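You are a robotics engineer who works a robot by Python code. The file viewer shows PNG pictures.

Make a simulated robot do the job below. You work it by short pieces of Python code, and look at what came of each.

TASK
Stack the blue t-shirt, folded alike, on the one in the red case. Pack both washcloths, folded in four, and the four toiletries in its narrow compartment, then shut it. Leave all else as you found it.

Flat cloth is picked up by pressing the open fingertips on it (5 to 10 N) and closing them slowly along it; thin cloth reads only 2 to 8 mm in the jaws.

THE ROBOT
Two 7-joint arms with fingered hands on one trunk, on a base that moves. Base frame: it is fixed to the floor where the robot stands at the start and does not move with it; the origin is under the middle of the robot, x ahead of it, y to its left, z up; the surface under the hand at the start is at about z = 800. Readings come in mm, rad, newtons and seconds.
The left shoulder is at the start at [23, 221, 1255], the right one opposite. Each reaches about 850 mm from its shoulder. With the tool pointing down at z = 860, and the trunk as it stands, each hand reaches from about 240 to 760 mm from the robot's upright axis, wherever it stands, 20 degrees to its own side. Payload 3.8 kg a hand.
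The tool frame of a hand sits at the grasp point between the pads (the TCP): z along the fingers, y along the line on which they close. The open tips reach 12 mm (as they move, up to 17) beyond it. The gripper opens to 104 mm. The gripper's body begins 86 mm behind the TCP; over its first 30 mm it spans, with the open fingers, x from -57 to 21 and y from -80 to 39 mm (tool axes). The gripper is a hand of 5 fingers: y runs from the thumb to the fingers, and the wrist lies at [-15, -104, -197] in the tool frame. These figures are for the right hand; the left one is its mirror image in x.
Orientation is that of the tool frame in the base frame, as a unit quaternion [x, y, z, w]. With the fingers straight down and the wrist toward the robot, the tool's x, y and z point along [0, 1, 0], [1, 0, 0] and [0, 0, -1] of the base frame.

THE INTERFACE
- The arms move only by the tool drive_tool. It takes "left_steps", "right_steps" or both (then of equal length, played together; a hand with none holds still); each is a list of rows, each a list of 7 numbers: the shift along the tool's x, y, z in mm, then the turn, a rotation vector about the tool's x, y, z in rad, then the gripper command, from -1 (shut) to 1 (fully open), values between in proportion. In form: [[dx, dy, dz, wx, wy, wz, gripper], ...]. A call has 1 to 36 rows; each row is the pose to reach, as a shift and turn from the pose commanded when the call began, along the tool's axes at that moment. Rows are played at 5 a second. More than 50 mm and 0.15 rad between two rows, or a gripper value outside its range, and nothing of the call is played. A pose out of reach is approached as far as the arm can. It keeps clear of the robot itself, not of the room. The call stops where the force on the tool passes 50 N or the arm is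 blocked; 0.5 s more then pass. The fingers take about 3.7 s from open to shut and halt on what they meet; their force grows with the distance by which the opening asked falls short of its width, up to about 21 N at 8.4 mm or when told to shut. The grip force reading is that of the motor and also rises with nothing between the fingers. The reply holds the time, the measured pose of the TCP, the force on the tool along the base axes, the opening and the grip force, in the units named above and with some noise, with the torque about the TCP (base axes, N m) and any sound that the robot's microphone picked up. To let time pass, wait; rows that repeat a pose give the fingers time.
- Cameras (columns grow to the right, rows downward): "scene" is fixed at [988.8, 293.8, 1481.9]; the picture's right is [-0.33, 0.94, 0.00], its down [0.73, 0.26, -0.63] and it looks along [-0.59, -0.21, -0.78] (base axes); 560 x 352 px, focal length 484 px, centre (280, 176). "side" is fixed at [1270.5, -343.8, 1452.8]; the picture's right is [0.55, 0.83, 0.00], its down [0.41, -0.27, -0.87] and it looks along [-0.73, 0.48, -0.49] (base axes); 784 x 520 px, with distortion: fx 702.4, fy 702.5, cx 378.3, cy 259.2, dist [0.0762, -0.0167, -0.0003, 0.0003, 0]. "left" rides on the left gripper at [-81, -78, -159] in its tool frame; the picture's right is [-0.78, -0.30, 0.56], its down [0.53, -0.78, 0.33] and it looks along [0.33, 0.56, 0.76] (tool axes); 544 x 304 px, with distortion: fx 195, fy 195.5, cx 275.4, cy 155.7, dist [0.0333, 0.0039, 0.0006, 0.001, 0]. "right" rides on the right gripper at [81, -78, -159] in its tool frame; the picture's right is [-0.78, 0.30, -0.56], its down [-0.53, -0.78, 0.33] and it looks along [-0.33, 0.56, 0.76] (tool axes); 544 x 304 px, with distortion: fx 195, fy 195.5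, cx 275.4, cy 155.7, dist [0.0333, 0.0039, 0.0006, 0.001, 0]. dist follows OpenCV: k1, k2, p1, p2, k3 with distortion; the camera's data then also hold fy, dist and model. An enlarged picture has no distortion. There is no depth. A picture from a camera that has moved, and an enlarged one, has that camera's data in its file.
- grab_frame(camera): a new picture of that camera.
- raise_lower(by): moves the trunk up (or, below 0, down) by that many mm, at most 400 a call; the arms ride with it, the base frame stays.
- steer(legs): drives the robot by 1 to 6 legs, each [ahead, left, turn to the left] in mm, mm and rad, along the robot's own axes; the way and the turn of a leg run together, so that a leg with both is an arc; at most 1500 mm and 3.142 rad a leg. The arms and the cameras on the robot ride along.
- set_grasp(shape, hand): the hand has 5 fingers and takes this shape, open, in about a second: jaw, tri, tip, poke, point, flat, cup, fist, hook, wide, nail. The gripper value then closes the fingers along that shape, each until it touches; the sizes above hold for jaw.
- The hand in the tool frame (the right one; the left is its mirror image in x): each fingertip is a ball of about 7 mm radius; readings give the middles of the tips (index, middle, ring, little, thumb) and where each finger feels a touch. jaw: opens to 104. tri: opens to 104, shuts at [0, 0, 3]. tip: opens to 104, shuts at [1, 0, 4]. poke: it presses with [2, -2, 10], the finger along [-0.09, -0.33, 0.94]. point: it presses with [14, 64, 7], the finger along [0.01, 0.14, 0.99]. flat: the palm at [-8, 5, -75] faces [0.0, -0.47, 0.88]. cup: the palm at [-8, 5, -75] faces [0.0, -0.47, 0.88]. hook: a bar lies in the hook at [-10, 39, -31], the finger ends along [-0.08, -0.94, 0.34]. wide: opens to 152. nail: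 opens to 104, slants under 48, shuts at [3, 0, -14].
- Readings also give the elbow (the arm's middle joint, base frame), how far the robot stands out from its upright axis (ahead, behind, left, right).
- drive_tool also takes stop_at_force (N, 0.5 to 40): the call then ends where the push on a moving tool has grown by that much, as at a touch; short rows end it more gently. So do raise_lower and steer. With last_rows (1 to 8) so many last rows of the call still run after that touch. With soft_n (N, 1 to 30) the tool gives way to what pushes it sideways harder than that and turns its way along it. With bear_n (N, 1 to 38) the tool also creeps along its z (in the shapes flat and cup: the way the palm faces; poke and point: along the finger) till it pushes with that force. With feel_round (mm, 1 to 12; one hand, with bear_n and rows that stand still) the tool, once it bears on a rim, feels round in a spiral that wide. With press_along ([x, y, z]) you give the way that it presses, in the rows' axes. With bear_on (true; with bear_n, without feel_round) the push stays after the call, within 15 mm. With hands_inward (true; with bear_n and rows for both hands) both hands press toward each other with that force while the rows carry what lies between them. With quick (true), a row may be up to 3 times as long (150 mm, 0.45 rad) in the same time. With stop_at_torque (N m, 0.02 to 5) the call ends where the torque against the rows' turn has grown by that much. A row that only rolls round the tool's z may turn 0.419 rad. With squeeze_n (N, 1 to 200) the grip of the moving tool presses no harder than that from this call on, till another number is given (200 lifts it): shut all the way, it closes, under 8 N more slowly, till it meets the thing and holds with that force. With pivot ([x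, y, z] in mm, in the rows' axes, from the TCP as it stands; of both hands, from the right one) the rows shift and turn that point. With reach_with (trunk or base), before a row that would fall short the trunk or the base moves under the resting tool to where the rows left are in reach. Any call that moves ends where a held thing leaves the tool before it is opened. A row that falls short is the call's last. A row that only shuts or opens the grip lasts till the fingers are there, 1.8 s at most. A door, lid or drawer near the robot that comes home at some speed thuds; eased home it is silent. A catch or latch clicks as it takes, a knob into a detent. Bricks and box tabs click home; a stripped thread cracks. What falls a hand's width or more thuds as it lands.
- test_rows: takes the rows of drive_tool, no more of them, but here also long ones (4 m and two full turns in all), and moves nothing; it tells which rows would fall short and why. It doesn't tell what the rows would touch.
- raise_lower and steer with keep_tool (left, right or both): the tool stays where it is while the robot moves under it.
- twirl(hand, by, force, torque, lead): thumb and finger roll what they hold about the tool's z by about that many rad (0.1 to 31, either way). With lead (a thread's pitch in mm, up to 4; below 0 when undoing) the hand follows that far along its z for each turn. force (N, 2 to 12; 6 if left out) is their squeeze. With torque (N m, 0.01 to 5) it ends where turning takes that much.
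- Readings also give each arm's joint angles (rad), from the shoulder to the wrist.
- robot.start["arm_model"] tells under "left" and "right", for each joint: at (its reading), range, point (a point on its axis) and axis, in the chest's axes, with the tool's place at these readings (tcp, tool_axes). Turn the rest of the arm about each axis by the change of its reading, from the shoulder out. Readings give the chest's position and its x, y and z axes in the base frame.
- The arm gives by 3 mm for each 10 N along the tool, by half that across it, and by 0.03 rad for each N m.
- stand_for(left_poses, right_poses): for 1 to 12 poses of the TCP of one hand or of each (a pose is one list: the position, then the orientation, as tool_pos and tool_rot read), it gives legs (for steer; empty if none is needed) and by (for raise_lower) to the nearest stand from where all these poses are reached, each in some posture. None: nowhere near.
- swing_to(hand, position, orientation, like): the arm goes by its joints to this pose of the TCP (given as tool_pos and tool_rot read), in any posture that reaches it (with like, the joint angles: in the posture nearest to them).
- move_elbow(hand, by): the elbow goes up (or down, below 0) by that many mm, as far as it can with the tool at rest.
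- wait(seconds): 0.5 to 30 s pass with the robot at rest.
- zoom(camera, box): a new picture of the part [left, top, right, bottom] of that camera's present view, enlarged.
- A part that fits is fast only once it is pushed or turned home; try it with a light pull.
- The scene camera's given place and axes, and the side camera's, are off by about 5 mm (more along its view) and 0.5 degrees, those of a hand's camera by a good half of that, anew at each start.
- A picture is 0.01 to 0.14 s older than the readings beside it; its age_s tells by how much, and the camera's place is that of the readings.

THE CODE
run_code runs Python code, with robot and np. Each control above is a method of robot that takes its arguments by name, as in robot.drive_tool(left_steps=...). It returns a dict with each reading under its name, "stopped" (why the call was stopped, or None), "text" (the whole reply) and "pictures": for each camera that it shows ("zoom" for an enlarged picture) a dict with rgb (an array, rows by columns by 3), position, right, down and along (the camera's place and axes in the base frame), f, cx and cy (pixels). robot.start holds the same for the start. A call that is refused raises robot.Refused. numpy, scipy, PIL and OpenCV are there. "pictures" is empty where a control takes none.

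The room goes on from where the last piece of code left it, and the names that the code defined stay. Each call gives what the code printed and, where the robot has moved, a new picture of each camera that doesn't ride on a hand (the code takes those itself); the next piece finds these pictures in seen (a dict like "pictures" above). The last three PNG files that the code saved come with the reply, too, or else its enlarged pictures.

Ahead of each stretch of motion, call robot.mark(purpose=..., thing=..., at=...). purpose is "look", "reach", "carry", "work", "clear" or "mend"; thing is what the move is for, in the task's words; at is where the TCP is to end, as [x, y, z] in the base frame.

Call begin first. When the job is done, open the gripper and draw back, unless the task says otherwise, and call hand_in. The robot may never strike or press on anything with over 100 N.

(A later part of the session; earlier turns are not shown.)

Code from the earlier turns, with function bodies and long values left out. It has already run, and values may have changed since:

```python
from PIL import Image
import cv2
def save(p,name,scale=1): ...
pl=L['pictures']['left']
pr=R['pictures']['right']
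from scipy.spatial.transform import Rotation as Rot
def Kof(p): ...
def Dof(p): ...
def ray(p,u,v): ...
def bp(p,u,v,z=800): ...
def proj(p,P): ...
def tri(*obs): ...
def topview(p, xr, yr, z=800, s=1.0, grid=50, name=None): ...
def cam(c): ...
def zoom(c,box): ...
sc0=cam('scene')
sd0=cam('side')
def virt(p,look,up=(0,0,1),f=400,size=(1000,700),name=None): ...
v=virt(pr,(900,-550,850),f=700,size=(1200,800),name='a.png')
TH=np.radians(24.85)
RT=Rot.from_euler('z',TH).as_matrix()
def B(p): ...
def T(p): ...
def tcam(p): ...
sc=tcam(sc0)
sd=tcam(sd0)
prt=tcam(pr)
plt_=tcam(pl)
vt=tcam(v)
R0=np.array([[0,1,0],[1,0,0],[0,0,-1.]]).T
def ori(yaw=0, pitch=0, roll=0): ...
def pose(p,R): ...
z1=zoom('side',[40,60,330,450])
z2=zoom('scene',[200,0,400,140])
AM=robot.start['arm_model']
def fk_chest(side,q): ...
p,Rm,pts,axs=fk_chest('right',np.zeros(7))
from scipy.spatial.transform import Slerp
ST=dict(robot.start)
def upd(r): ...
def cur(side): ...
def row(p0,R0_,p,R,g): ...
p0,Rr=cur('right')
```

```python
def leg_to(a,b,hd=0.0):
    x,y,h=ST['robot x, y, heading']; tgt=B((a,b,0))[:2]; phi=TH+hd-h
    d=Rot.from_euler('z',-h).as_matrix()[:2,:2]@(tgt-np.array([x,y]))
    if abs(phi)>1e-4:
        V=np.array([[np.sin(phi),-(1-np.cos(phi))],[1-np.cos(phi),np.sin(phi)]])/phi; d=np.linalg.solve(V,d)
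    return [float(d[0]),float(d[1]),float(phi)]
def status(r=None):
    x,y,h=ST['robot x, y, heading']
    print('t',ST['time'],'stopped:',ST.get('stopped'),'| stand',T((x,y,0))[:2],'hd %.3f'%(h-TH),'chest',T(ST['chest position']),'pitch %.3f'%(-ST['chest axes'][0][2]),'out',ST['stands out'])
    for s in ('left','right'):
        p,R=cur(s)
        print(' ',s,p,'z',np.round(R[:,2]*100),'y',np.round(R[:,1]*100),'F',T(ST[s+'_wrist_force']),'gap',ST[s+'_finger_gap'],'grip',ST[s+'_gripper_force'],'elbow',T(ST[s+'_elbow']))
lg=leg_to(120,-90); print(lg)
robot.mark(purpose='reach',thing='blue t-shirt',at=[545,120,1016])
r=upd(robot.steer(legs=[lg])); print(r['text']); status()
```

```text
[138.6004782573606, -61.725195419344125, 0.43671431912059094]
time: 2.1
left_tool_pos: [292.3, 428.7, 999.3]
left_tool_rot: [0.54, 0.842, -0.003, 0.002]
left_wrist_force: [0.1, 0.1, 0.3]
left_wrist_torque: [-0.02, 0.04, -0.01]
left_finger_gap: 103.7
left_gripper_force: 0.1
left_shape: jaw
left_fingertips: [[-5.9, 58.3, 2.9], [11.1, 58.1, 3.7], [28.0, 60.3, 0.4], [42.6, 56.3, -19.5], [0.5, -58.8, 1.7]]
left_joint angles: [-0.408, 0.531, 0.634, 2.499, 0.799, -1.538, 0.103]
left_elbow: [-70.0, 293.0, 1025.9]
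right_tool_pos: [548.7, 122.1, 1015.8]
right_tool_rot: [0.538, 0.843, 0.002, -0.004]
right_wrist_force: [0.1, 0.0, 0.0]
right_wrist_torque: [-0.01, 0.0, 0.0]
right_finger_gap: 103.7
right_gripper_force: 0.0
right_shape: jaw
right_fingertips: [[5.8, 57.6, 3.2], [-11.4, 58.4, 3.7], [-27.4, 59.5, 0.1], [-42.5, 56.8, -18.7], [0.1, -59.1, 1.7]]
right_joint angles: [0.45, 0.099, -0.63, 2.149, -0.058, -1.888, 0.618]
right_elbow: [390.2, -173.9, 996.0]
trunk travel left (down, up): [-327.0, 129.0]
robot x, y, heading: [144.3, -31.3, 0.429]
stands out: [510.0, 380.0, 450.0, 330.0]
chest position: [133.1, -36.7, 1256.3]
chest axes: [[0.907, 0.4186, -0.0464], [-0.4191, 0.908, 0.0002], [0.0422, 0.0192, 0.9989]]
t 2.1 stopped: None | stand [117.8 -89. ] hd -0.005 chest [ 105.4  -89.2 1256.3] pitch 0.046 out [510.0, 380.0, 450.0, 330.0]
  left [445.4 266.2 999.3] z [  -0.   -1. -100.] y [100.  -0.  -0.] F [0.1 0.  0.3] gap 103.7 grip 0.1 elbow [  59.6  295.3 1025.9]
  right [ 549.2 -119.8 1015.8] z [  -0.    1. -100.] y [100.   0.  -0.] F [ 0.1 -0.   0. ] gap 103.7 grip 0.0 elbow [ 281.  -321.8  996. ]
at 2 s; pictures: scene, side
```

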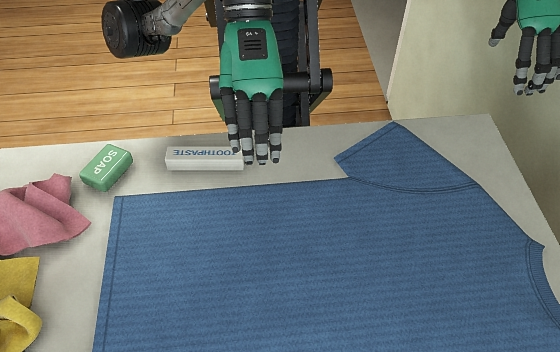

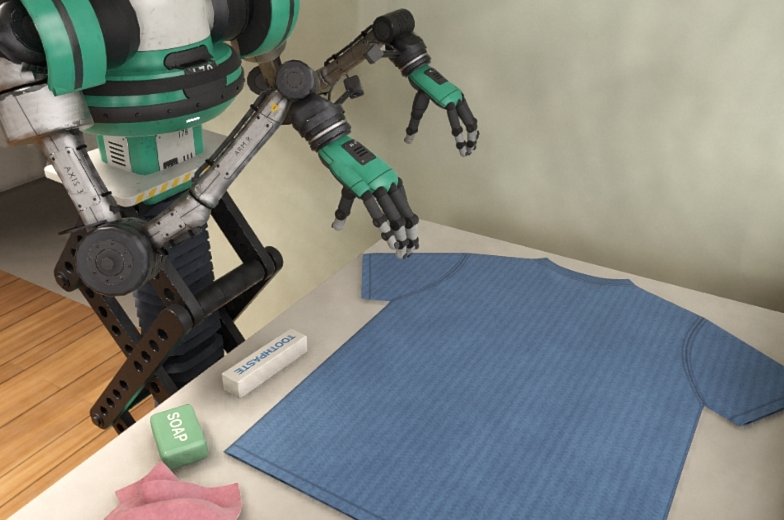

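```python
from scipy.interpolate import PchipInterpolator
GR={'left':1.0,'right':1.0}
def G(gap): return float(np.clip(gap/52.0-1,-1,1))
def plan(wps,step=42,rstep=0.13,smooth=True,ease=True,start=None,hold=0):
    sides=list(wps); n=len(wps[sides[0]]); K={}
    for s in sides:
        p0,R0_=start[s] if start and s in start else cur(s)
        P=[p0];Rs=[R0_];Gs=[GR[s]]
        for w in wps[s]:
            P.append(P[-1] if w[0] is None else np.asarray(w[0],float)); Rs.append(Rs[-1] if w[1] is None else w[1]); Gs.append(Gs[-1] if w[2] is None else w[2])
        K[s]=(np.array(P),Rs,np.array(Gs))
    seg=np.array([max(max(np.linalg.norm(K[s][0][i+1]-K[s][0][i])/step,Rot.from_matrix(K[s][1][i].T@K[s][1][i+1]).magnitude()/rstep,1e-3) for s in sides) for i in range(n)])
    t=np.r_[0,np.cumsum(seg)]; tt=np.unique(np.r_[np.linspace(0,t[-1],1500),t]); D={}
    cost=np.zeros(len(tt)-1)
    for s in sides:
        P,Rs,Gs=K[s]
        fp=PchipInterpolator(t,P,axis=0) if (smooth and n>1) else (lambda x,P=P: np.stack([np.interp(x,t,P[:,k]) for k in range(3)],-1))
        fr=Slerp(t,Rot.from_matrix(np.array(Rs))); D[s]=(fp,fr,Gs)
        pp=fp(tt); rr=fr(tt)
        cost=np.maximum(cost,np.maximum(np.linalg.norm(np.diff(pp,axis=0),axis=1)/step,(rr[:-1].inv()*rr[1:]).magnitude()/rstep))
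    c=np.r_[0,np.cumsum(cost+1e-9)]; tot=c[-1]
    if ease and tot>2:
        N=int(np.ceil(tot+1.0)); w=np.ones(N); w[0]=w[-1]=0.5
    else:
        N=max(1,int(np.ceil(tot-1e-3))); w=np.ones(N)
    ts=np.clip(np.interp(np.cumsum(w)/w.sum()*tot,c,tt),0,t[-1]); ts[-1]=t[-1]
    out={}; ab={}
    for s in sides:
        fp,fr,Gs=D[s]; p0,R0_=K[s][0][0],K[s][1][0]
        ab[s]=[(fp(x),fr(x).as_matrix(),float(np.interp(x,t,Gs))) for x in ts]
        ab[s]+= [ab[s][-1]]*hold
        out[s+'_steps']=[row(p0,R0_,*q) for q in ab[s]]
    return out,ab
LAST={}
def go(wps,test=False,step=42,rstep=0.13,smooth=True,ease=True,hold=0,quiet=False,start=None,**kw):
    rows,ab=plan(wps,step,rstep,smooth,ease,start,hold)
    if test:
        r=robot.test_rows(**rows); print(len(list(rows.values())[0]),'rows;','\n'.join(l for l in r['text'].split('\n') if 'fingertips' not in l)); return r
    r=upd(robot.drive_tool(**rows,**kw))
    for s in ab: GR[s]=ab[s][-1][2]; LAST[s]=ab[s][-1]
    if not quiet:
        status()
        ex=[l for l in r['text'].split('\n') if not any(l.startswith(k) for k in ('time','left_tool','right_tool','left_wrist','right_wrist','left_finger_gap','right_finger_gap','left_gripper','right_gripper','left_shape','right_shape','left_fingertips','right_fingertips','left_joint','right_joint','left_elbow','right_elbow','trunk travel','robot x','stands out','chest'))]
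        if ex: print('  >>',ex)
    return r
def handcam(side,p,R):
    m=np.diag([1,1,1.]) if side=='right' else np.diag([-1,1,1.])
    if side=='right': ax=([-0.78,0.30,-0.56],[-0.53,-0.78,0.33],[-0.33,0.56,0.76])
    else: ax=([-0.78,-0.30,0.56],[0.53,-0.78,0.33],[0.33,0.56,0.76])
    q=dict(pr if side=='right' else pl)
    q.update(position=np.asarray(p)+R@m@np.array([81,-78,-159.]),right=R@np.array(ax[0]),down=R@np.array(ax[1]),along=R@np.array(ax[2]))
    return q
def preview(side,p,R,polys,name):
    q=handcam(side,p,R); im=q['rgb'].astype(np.uint8).copy()
    for poly in polys:
        uv=proj(q,np.array(poly,float)); cv2.polylines(im,[uv.astype(np.int32)],True,(255,255,0),1)
    Image.fromarray(im).resize((1088,608)).save(name); return q
def rect(a0,a1,b0,b1,z): return [(a0,b0,z),(a1,b0,z),(a1,b1,z),(a0,b1,z)]
Rl=ori(-85,12); W=np.array([390,-830,1360.]); pL=W-Rl@np.array([-15,-104,-197.]); print(pL)
q=preview('right',pL,Rl,[rect(430,850,-797,-1300,917),rect(430,850,-797,-1130,810),rect(400,900,-450,-780,800)],'a.png'); print(q['position'])
go({'right':[((520,-520,1150),ori(-45,6),1),(pL,Rl,1)]},test=True,step=48)
```

```text
[ 417.4 -970.8 1188.9]
[ 488.5 -854.8 1328.2]
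20 rows; every row is in reach
at 2 s; pictures: scene, side, a.png
```

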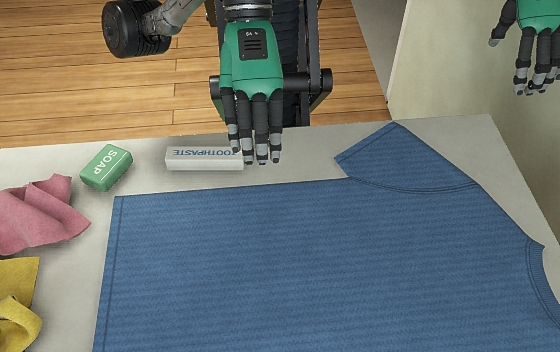

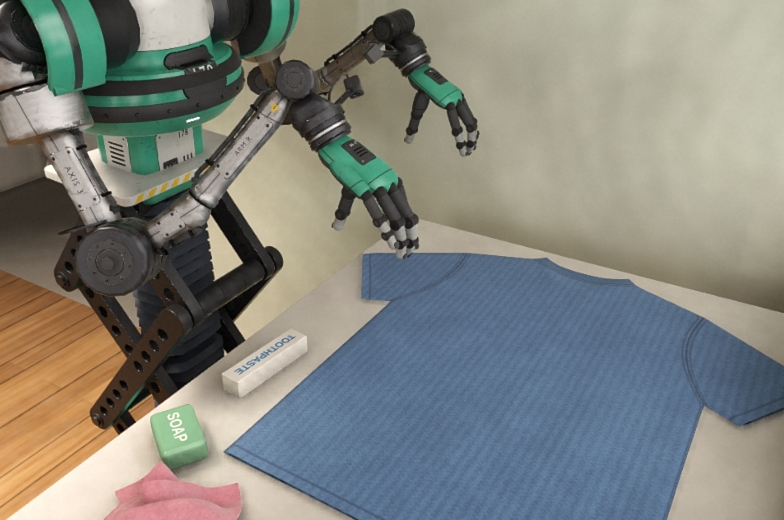

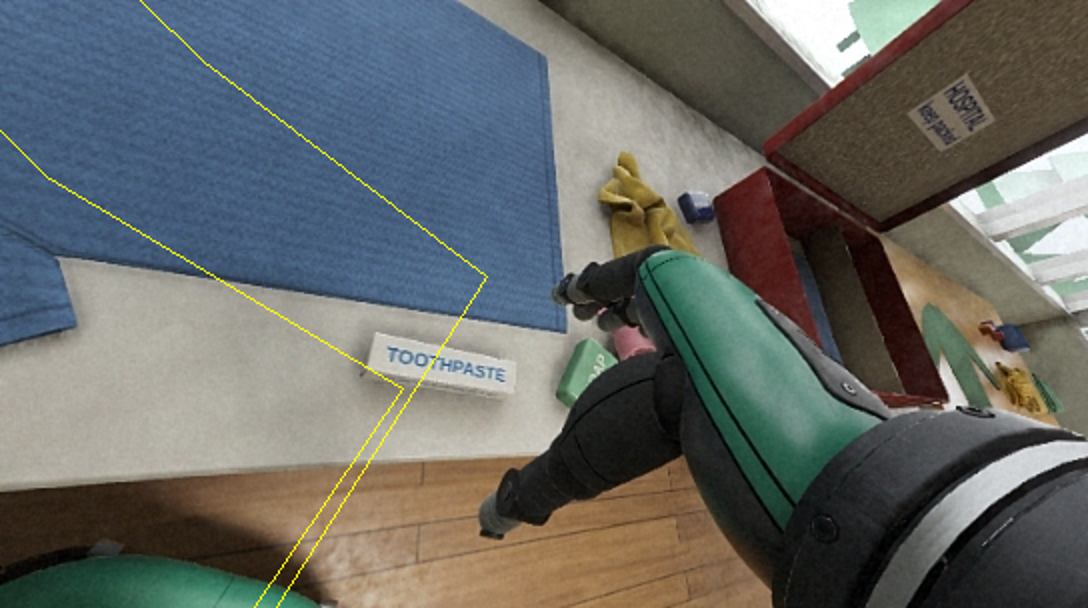

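```python
polys=[rect(430,850,-797,-1300,917),rect(430,850,-797,-1130,810),rect(400,900,-450,-780,800)]
for nm,(yw,pt,ro,W) in zip('abc',[(-45,-5,10,(450,-800,1360)),(-35,0,12,(450,-800,1360)),(-50,-8,18,(440,-790,1380))]):
    Rl=ori(yw,pt,ro); W=np.array(W,float); pL=W-Rl@np.array([-15,-104,-197.])
    q=preview('right',pL,Rl,polys,nm+'.png'); print(pL,q['position'])
    go({'right':[(pL,Rl,1)]},test=True,step=48)
```

```text
[ 546.1 -826.8 1160.3] [ 538.6 -745.5 1337.1]
17 rows; every row is in reach
[ 567.1 -814.1 1170.4] [ 529.7 -731.5 1342.8]
16 rows; every row is in reach
[ 547.4 -801.1 1184.6] [ 534.9 -742.8 1370. ]
16 rows; every row is in reach
at 2 s; pictures: scene, side, a.png, b.png, c.png
```

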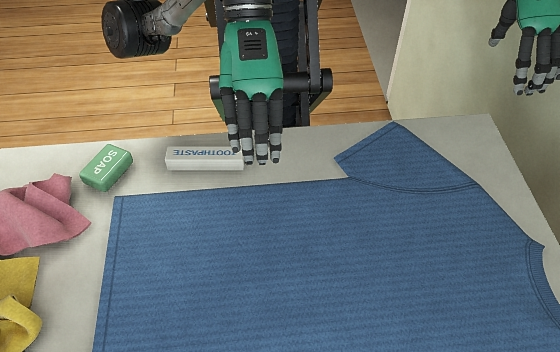

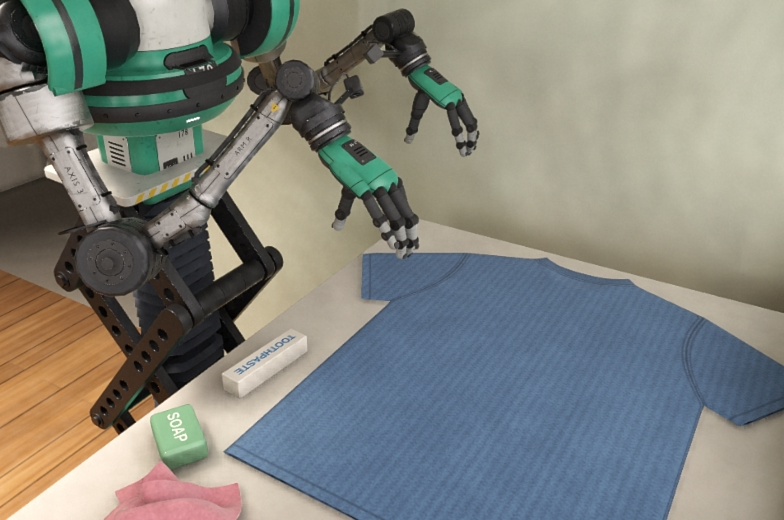

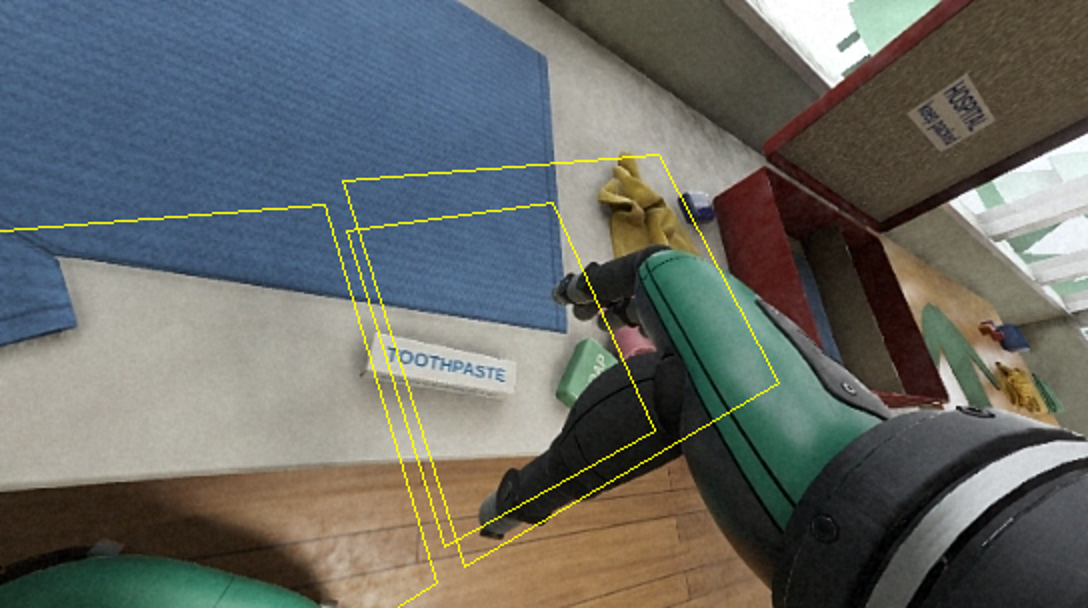

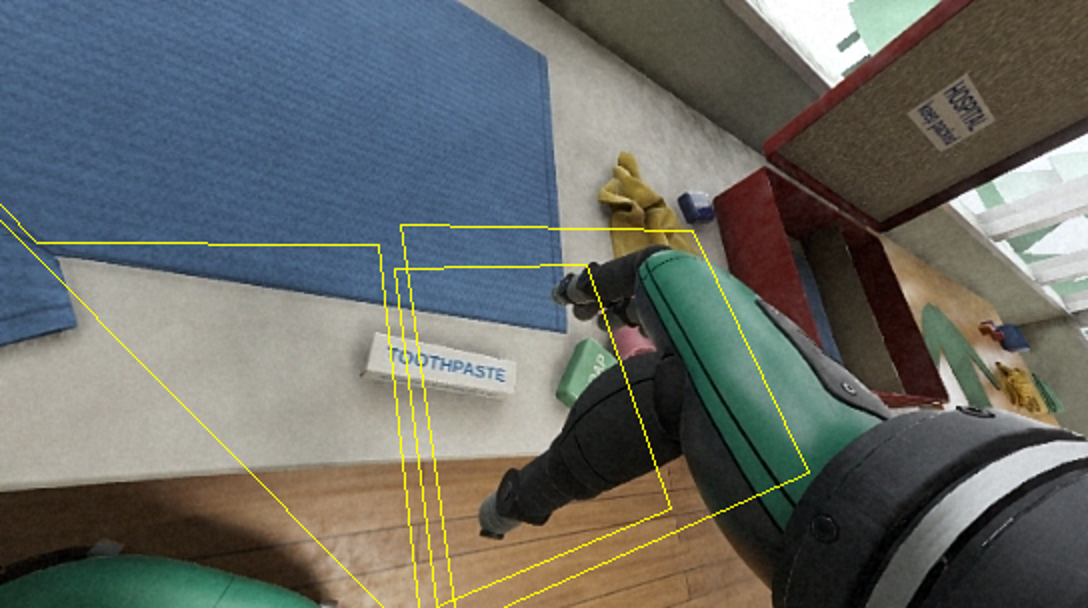

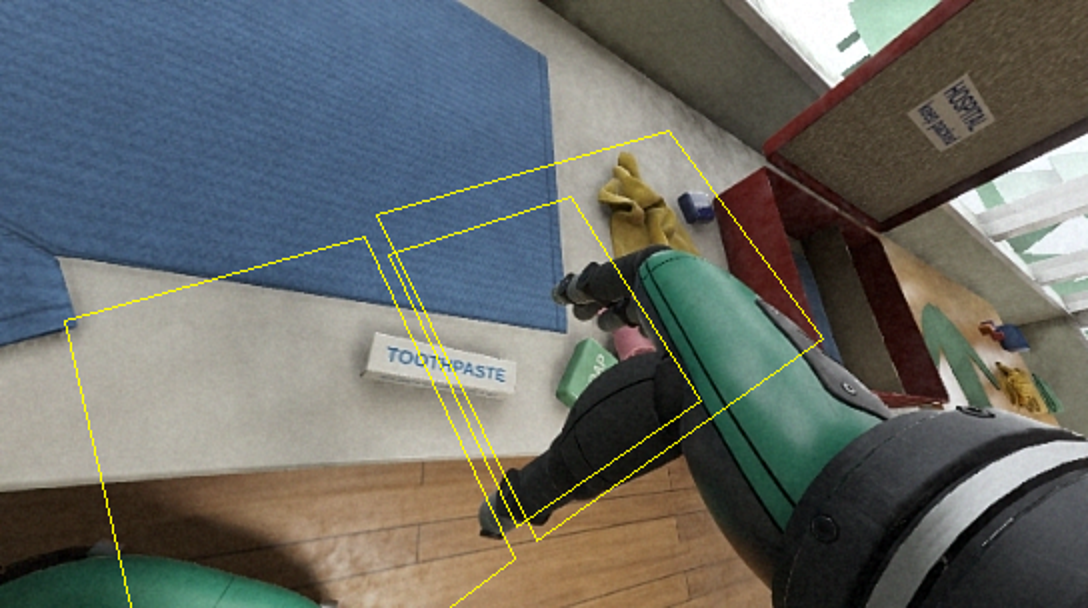

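```python
mask=np.zeros((304,544),np.uint8)
cv2.fillPoly(mask,[(np.array([(545,280),(640,240),(700,250),(900,410),(1088,420),(1088,608),(760,608),(680,460),(480,545),(470,510),(560,410),(590,330)])/2).astype(np.int32)],1)
mask=cv2.dilate(mask,np.ones((13,13),np.uint8))
def gridpts(a0,a1,b0,b1,z,n=8): return np.array([(a,b,z) for a in np.linspace(a0,a1,n) for b in np.linspace(b0,b1,n)])
def vis(q,P,side='right'):
    uv=proj(q,P); ok=(uv[:,0]>4)&(uv[:,0]<540)&(uv[:,1]>4)&(uv[:,1]<300)
    m=mask if side=='right' else mask[:,::-1]
    ok[ok]&=m[uv[ok,1].astype(int),uv[ok,0].astype(int)]==0
    return ok.mean()
res=[]
for yw in range(-80,-20,5):
  for pt in range(-15,25,5):
    for ro in range(-25,20,5):
        Rl=ori(yw,pt,ro); W=np.array([470,-790,1340.]); pL=W-Rl@np.array([-15,-104,-197.]); q=handcam('right',pL,Rl)
        a_,b_,c_=vis(q,gridpts(430,850,-797,-1130,810)),vis(q,gridpts(430,850,-797,-1300,917)),vis(q,gridpts(380,850,-520,-790,800))
        res.append((3*a_+b_+c_-0.001*(abs(yw)+abs(pt)+abs(ro)),yw,pt,ro,a_,b_,c_))
res.sort(reverse=True); print(np.round(np.array(res[:6])*[100,1,1,1,100,100,100]))
_,yw,pt,ro,*_=res[0]; Rl=ori(yw,pt,ro); pL=W-Rl@np.array([-15,-104,-197.]); q=preview('right',pL,Rl,polys,'a.png'); print(pL,q['position'])
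go({'right':[(pL,Rl,1)]},test=True,step=48)
```

```text
[[416. -75. -15.   0.  94.  77.  67.]
 [415. -65. -15.   0.  91.  75.  77.]
 [415. -55.  -5.  -5.  98.  80.  47.]
 [415. -60.  -5.  -5. 100.  81.  41.]
 [414. -65.  -5.  -5. 100.  86.  36.]
 [413. -80. -15.   5.  94.  78.  64.]]
[ 497.3 -833.9 1122.8] [ 566.7 -779.9 1296.6]
17 rows; every row is in reach
at 2 s; pictures: scene, side, a.png
```

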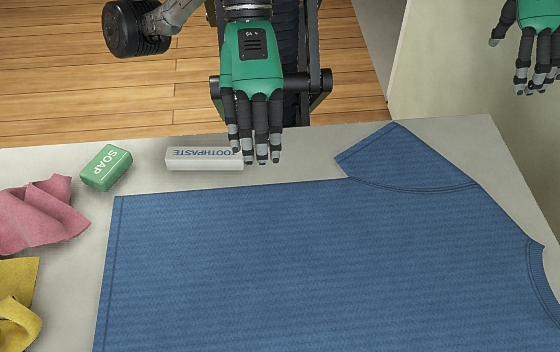

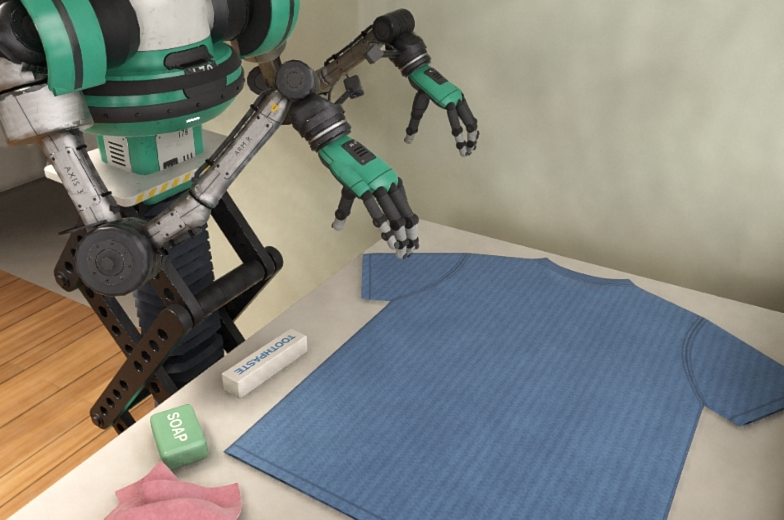

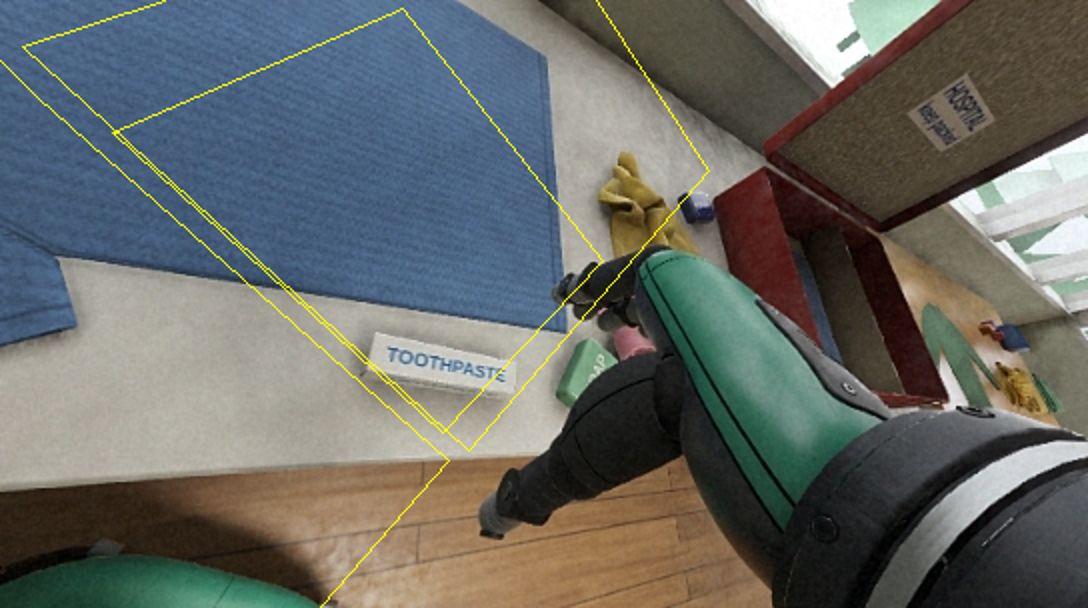

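```python
pr1=tcam(cam('right')); pl1=tcam(cam('left'))
Rl=ori(-60,-7,-4); W=np.array([470,-795,1340.]); pL=W-Rl@np.array([-15,-104,-197.])
robot.mark(purpose='look',thing='t-shirt in the red case',at=list(B(pL)))
go({'right':[(pL,Rl,1)]},step=48)
pr2=tcam(cam('right')); save(pr2,'a.png',2)
topview(pr2,(330,1000),(-1400,-450),z=810,s=1.3,name='b.png'); save(pr1,'c.png',2)
```

```text
t 6.6 stopped: None | stand [117.5 -88.9] hd -0.005 chest [ 104.   -88.8 1256.1] pitch 0.046 out [440.0, 380.0, 450.0, 860.0]
  left [444.4 266.5 999.1] z [  -0.   -1. -100.] y [100.  -0.  -0.] F [-0.3  0.   0.1] gap 103.7 grip 0.2 elbow [  59.6  295.3 1025.9]
  right [ 510.3 -862.5 1132.1] z [-12.   7. -99.] y [ 50. -86. -12.] F [-0.6 -0.3 -0.1] gap 103.7 grip 0.1 elbow [ 249.5 -581.8 1217. ]
  >> ["right joints allow a turn about the tool's z of: [0.698, -0.524]"]
at 7 s; pictures: scene, side, a.png, b.png, c.png
```

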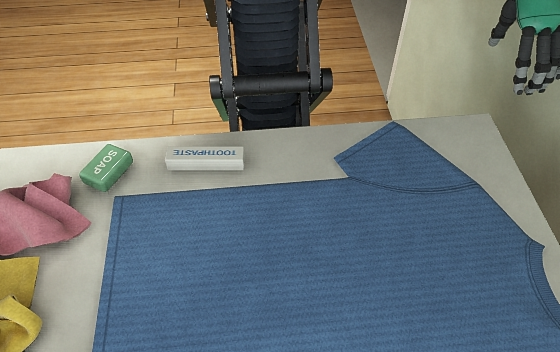

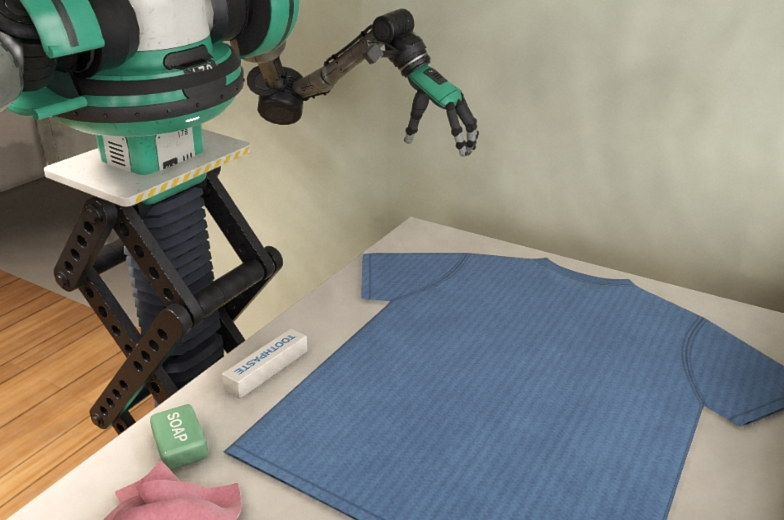

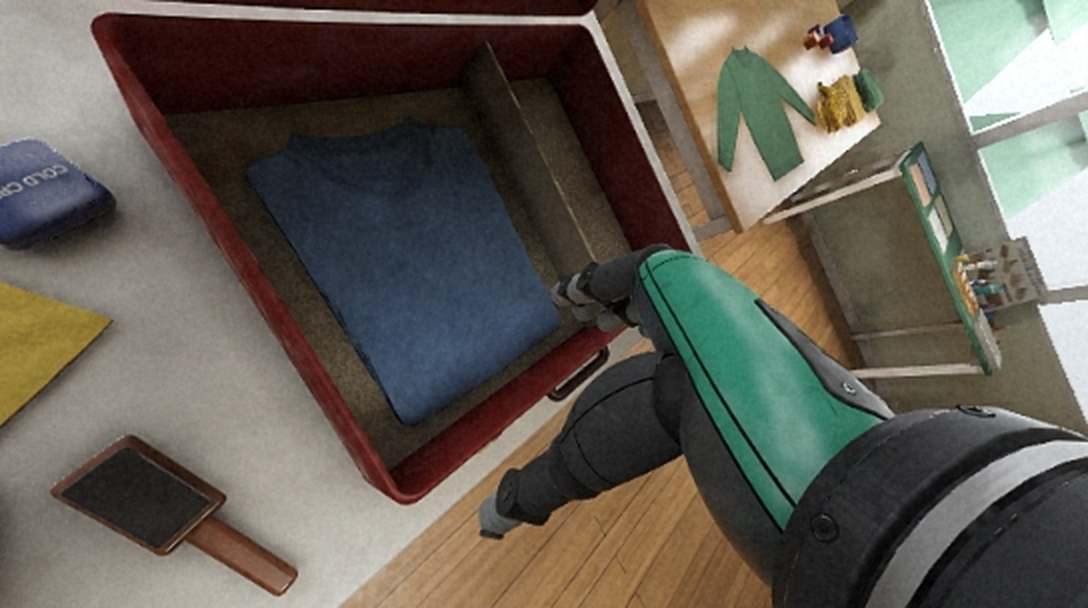

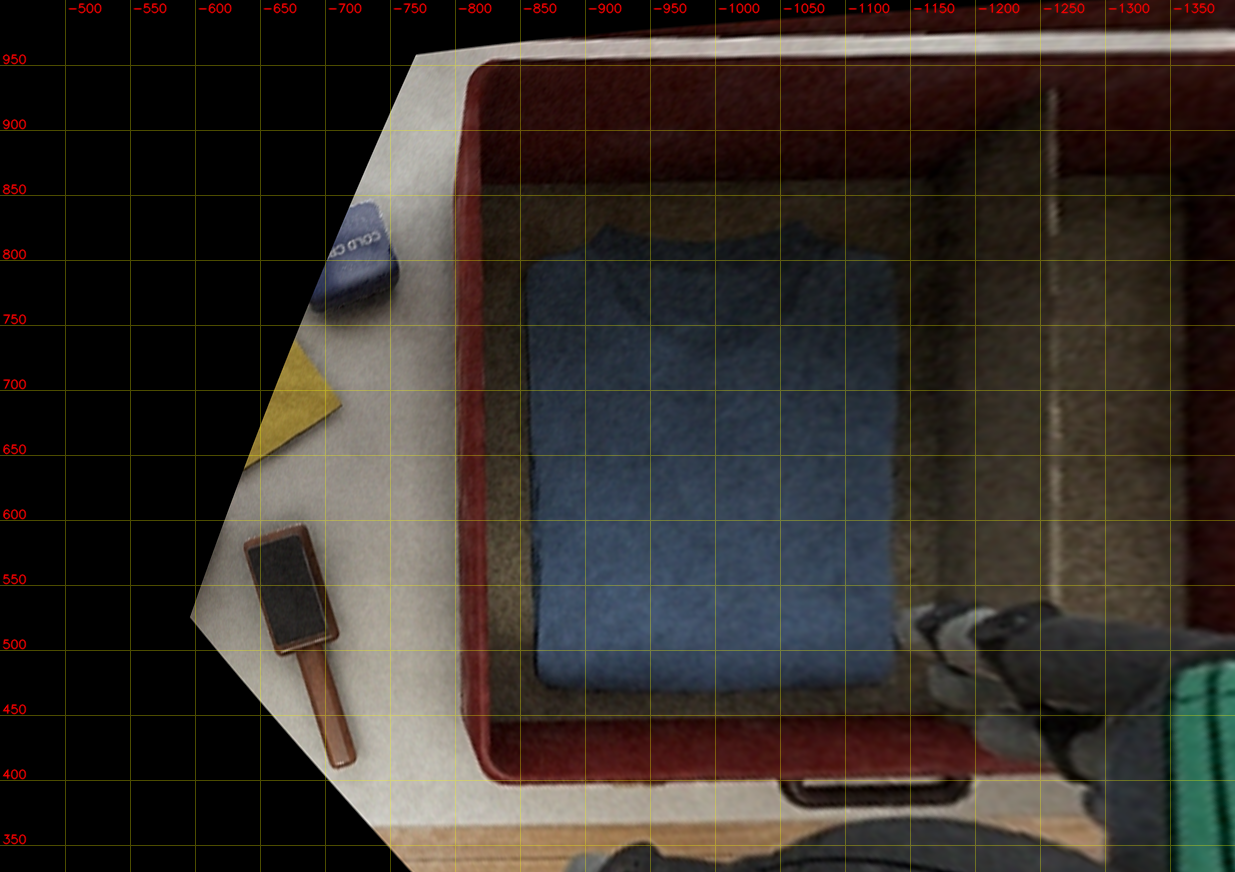

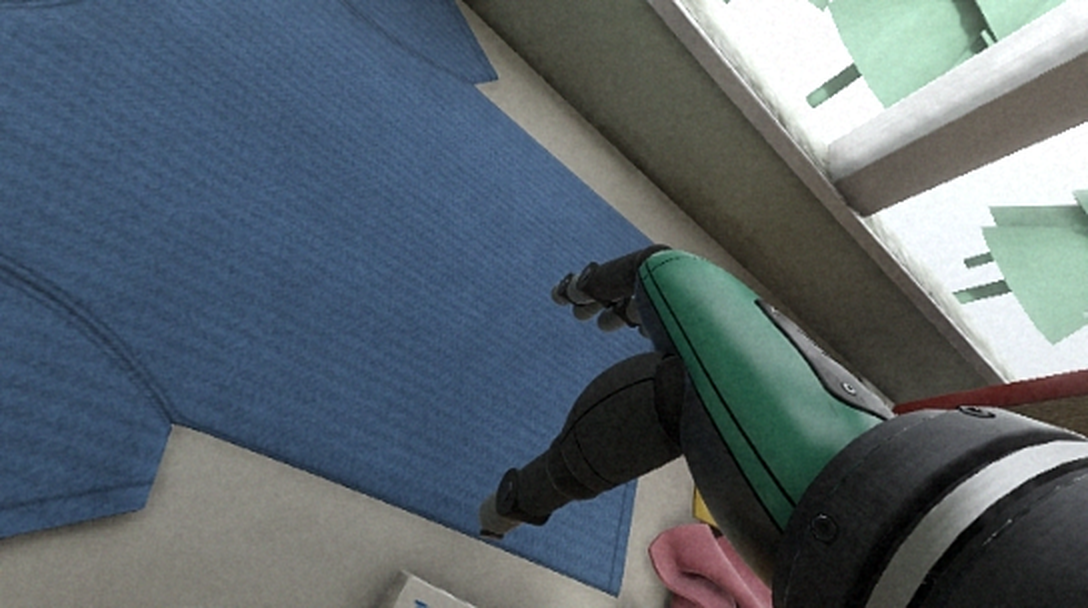

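```python
def bright(p,name,g=0.6,scale=2):
    im=(255*(p['rgb']/255.)**g).astype(np.uint8); Image.fromarray(im).resize((int(im.shape[1]*scale),int(im.shape[0]*scale)),Image.LANCZOS).save(name)
def zoomavg(c,box,n=6):
    zs=[zoom(c,box) for _ in range(n)]; z=dict(zs[0]); z['rgb']=np.mean([q['rgb'].astype(float) for q in zs],0); return tcam(z)
zA=zoomavg('right',[110,45,260,130]); bright(zA,'a.png')
zB=zoomavg('right',[140,130,290,220]); bright(zB,'b.png')
zC=zoomavg('right',[30,0,370,260]); 
zC2=dict(zC); zC2['rgb']=(255*(zC['rgb']/255.)**0.6)
topview(zC2,(400,900),(-1400,-780),z=818,s=1.9,name='c.png')
```

```text
at 7 s; pictures: a.png, b.png, c.png
```

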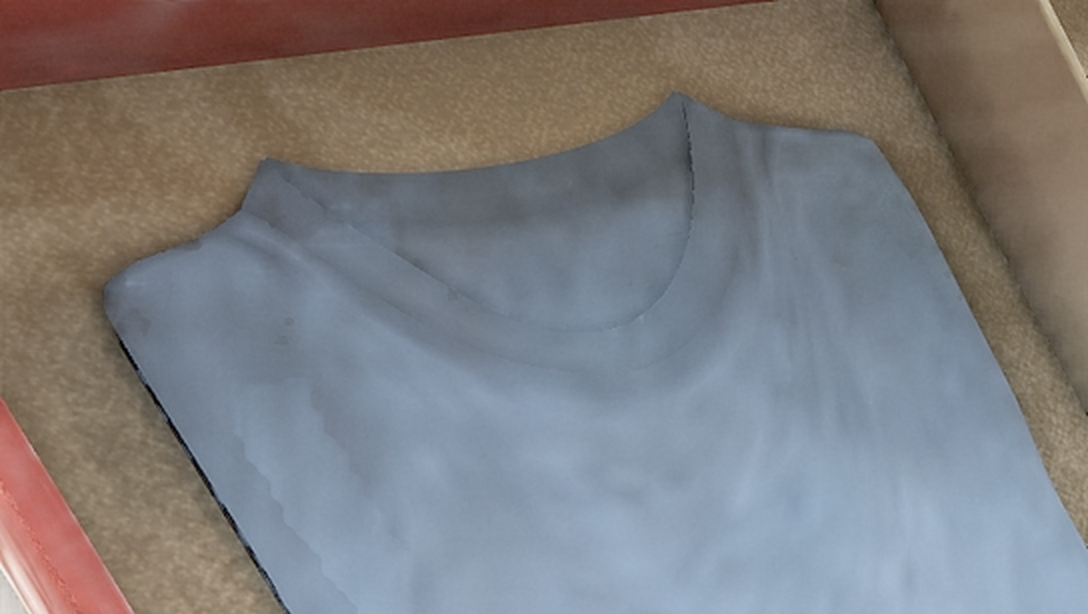

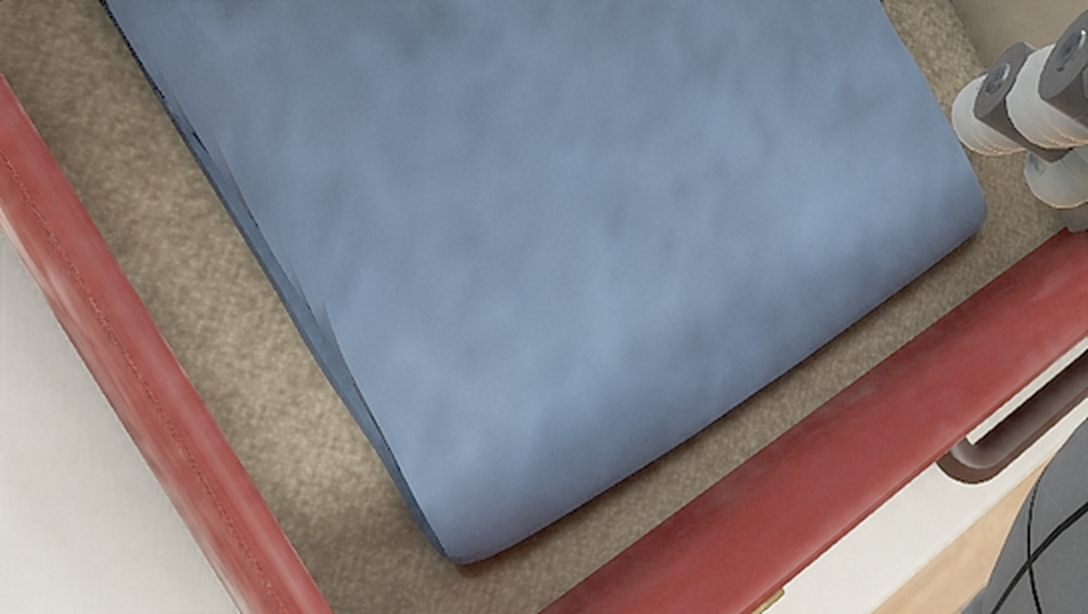

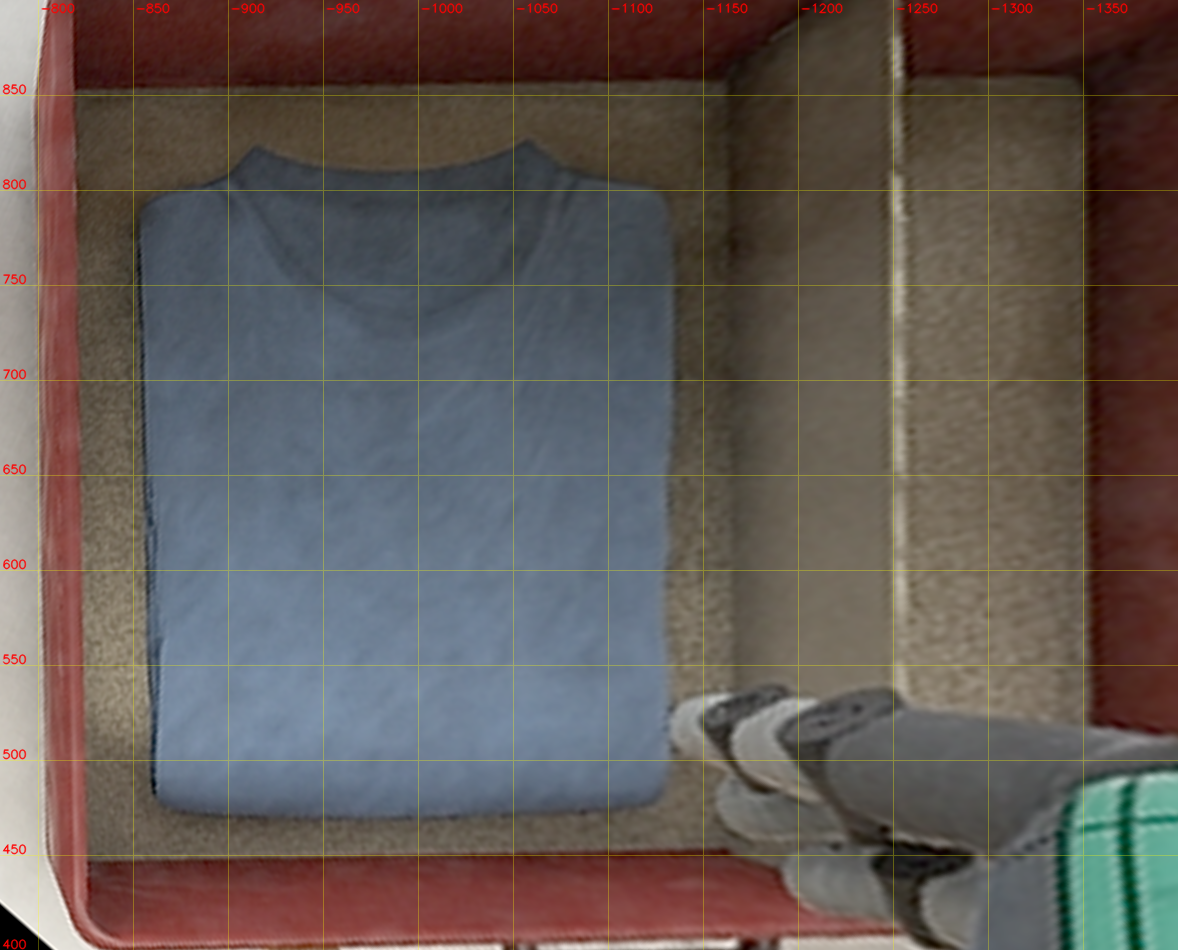

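```python
h2=lambda u,v:((u+.5)/2-.5,(v+.5)/2-.5)
zD=zoomavg('right',[200,0,380,150]); zE=zoomavg('right',[0,50,170,304]); zF=zoomavg('right',[150,140,330,270])
bright(zD,'a.png',0.7); bright(zF,'b.png',0.8)
print('back-left rim',tri((pr2,*h2(95,17)),(vt,375,348)))
print('back-right rim',tri((pr2,*h2(590,27)),(vt,541,269)))
print('divider back top',tri((pr2,*h2(487,41)),(vt,503,301)))
im=topview(pl1,(330,1150),(-450,380),z=803,s=0.75); im2=topview(pr1,(330,1150),(-450,380),z=803,s=0.75)
Image.fromarray(np.hstack([im,im2])).save('c.png')
```

```text
back-left rim (array([ 860.1, -807.4,  914.8]), [3.9, 3.9])
back-right rim (array([  881.8, -1404. ,   897.5]), [3.0, 3.0])
divider back top (array([  866.2, -1182.8,   886.1]), [6.4, 6.4])
at 7 s; pictures: a.png, b.png, c.png
```

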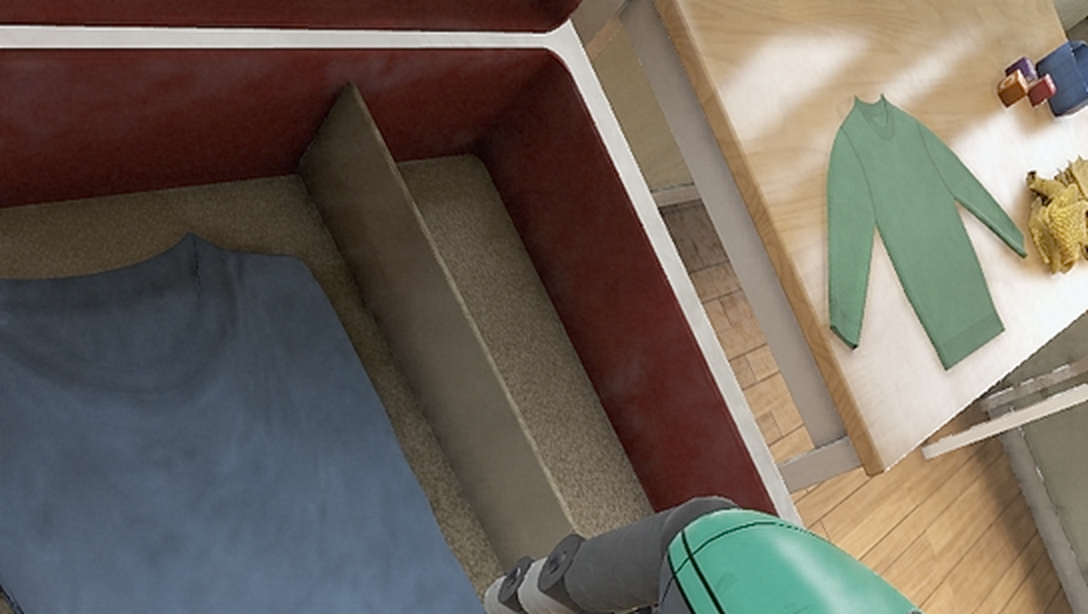

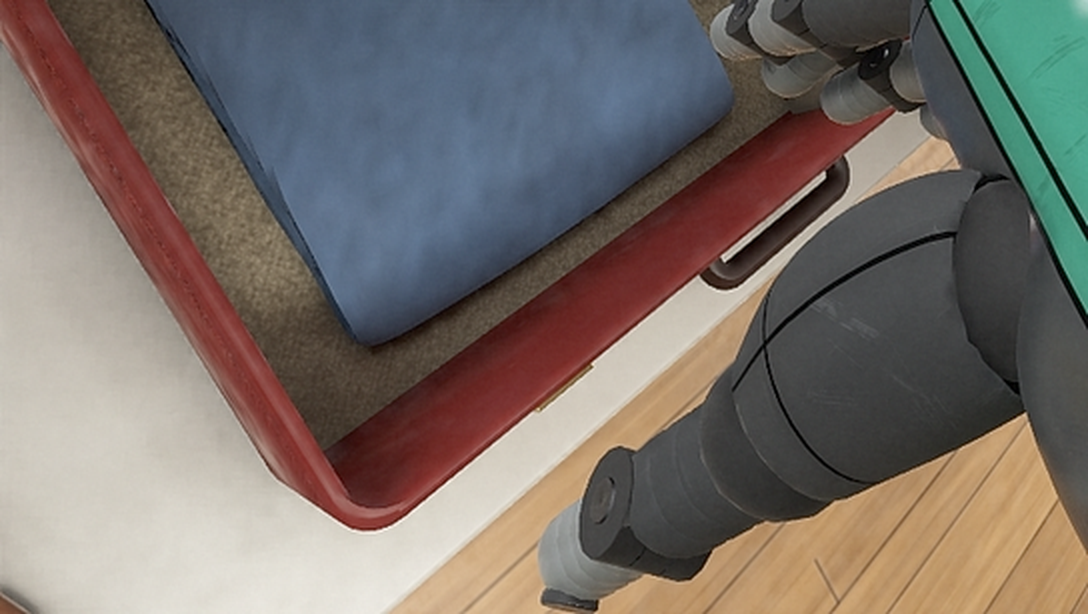

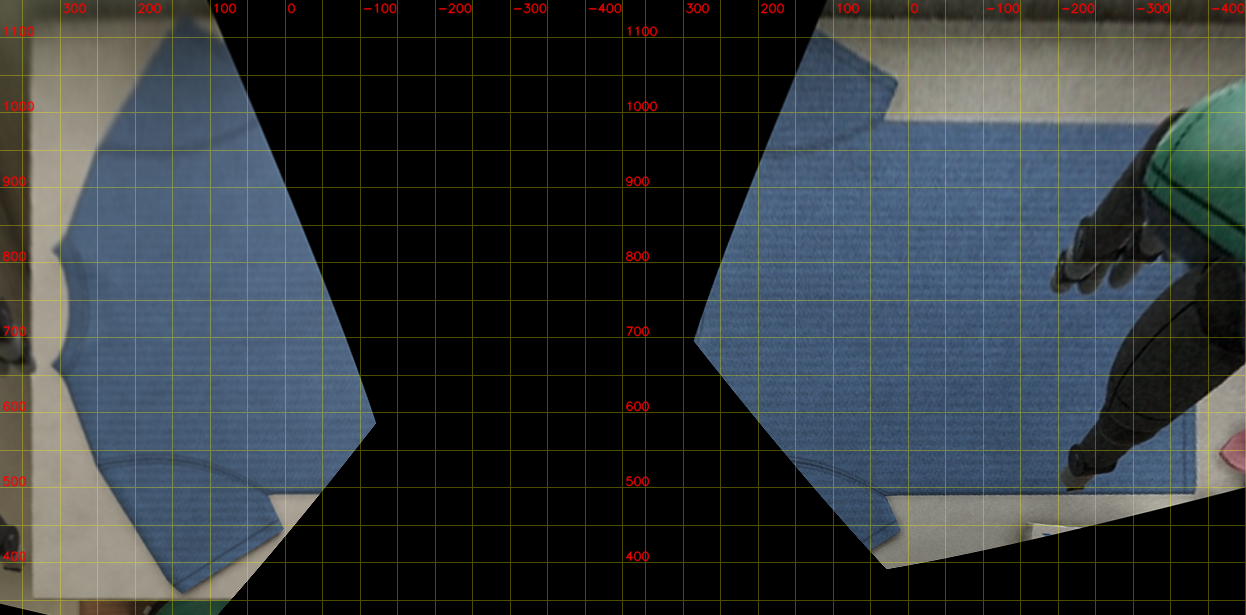

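```python
g40=G(40)
wp={'right':[((520,-480,960),ori(-12,0),g40),((521,-352,850),ori(0),g40)],
    'left':[((410,170,915),ori(-7),g40),((395,133,850),ori(-10),g40)]}
go(wp,test=True,step=48)
robot.mark(purpose='reach',thing='blue t-shirt',at=list(B((521,-352,818))))
go(wp,step=48)
print(ST['left_fingertips'],ST['right_fingertips'])
def tips(side):
    p,R=cur(side); return p+np.array(ST[side+'_fingertips'])@R.T
def marks(im,P,xr,yr,s,col=(255,0,255),r=3):
    for q in np.atleast_2d(P): cv2.circle(im,(int((yr[1]-q[1])*s),int((xr[1]-q[0])*s)),r,col,1,cv2.LINE_AA)
    return im
def zoomat(c,P,half=60,n=1):
    p=tcam(cam(c)); uv=proj(p,np.array([P],float))[0]; H,W_=p['rgb'].shape[:2]; hw=half; hh=half*H/W_
    u=np.clip(uv[0],hw,W_-hw); v=np.clip(uv[1],hh,H-hh)
    return zoomavg(c,[u-hw,v-hh,u+hw,v+hh],n)
def handtop(side,z=803,half=110,s=2.6,c=None,n=1):
    p,_=cur(side); c=p if c is None else c; xr=(c[0]-half,c[0]+half); yr=(c[1]-half,c[1]+half)
    q=zoomat(side,(c[0],c[1],z),half=150,n=n); im=topview(q,xr,yr,z=z,s=s,grid=25)
    return marks(im,tips(side),xr,yr,s,r=int(7*s))
Image.fromarray(np.hstack([handtop('left'),handtop('right')])).save('a.png')
```

```text
14 rows; left hand would fall short: row 2, 3, 4, 5, 6, 7, 8, 9, 10, 11, 12, 13, 14 (row 2: joint 4 at its end (1 is at the shoulder); short by 11.0 mm and 0.017 rad; another posture of the arm reaches the last pose; with reach_with the robot looks for a place from which the rows are in reach)
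t 7.7 stopped: None | stand [117.5 -88.9] hd -0.005 chest [ 104.1  -89.  1256. ] pitch 0.046 out [440.0, 380.0, 450.0, 790.0]
  left [443.5 260.1 997. ] z [  -0.   -1. -100.] y [100.  -1.  -0.] F [-0.4 -0.   0.2] gap 96.0 grip 0.1 elbow [  57.9  293.9 1025. ]
  right [ 512.5 -797.1 1114.3] z [-11.   5. -99.] y [ 60. -79. -11.] F [-0.5  0.   0. ] gap 95.4 grip 0.0 elbow [ 207.6 -584.5 1171.1]
  >> ['left hand out of reach, approached as far as the arm can: row 2 (row 2: joint 4 at its end (1 is at the shoulder); short by 11.0 mm and 0.017 rad)', "left joints allow a turn about the tool's z of: [3.665, 0.0]", "right joints allow a turn about the tool's z of: [1.396, -1.047]"]
[[-5.4, 54.5, 3.6], [11.5, 54.3, 4.1], [26.5, 55.3, 0.4], [42.7, 53.5, -16.8], [-0.2, -53.7, 2.8]] [[6.0, 55.2, 3.9], [-10.8, 53.9, 5.0], [-26.8, 54.4, -0.4], [-42.6, 54.2, -17.4], [0.1, -54.9, 3.6]]
at 8 s; pictures: scene, side, a.png
```

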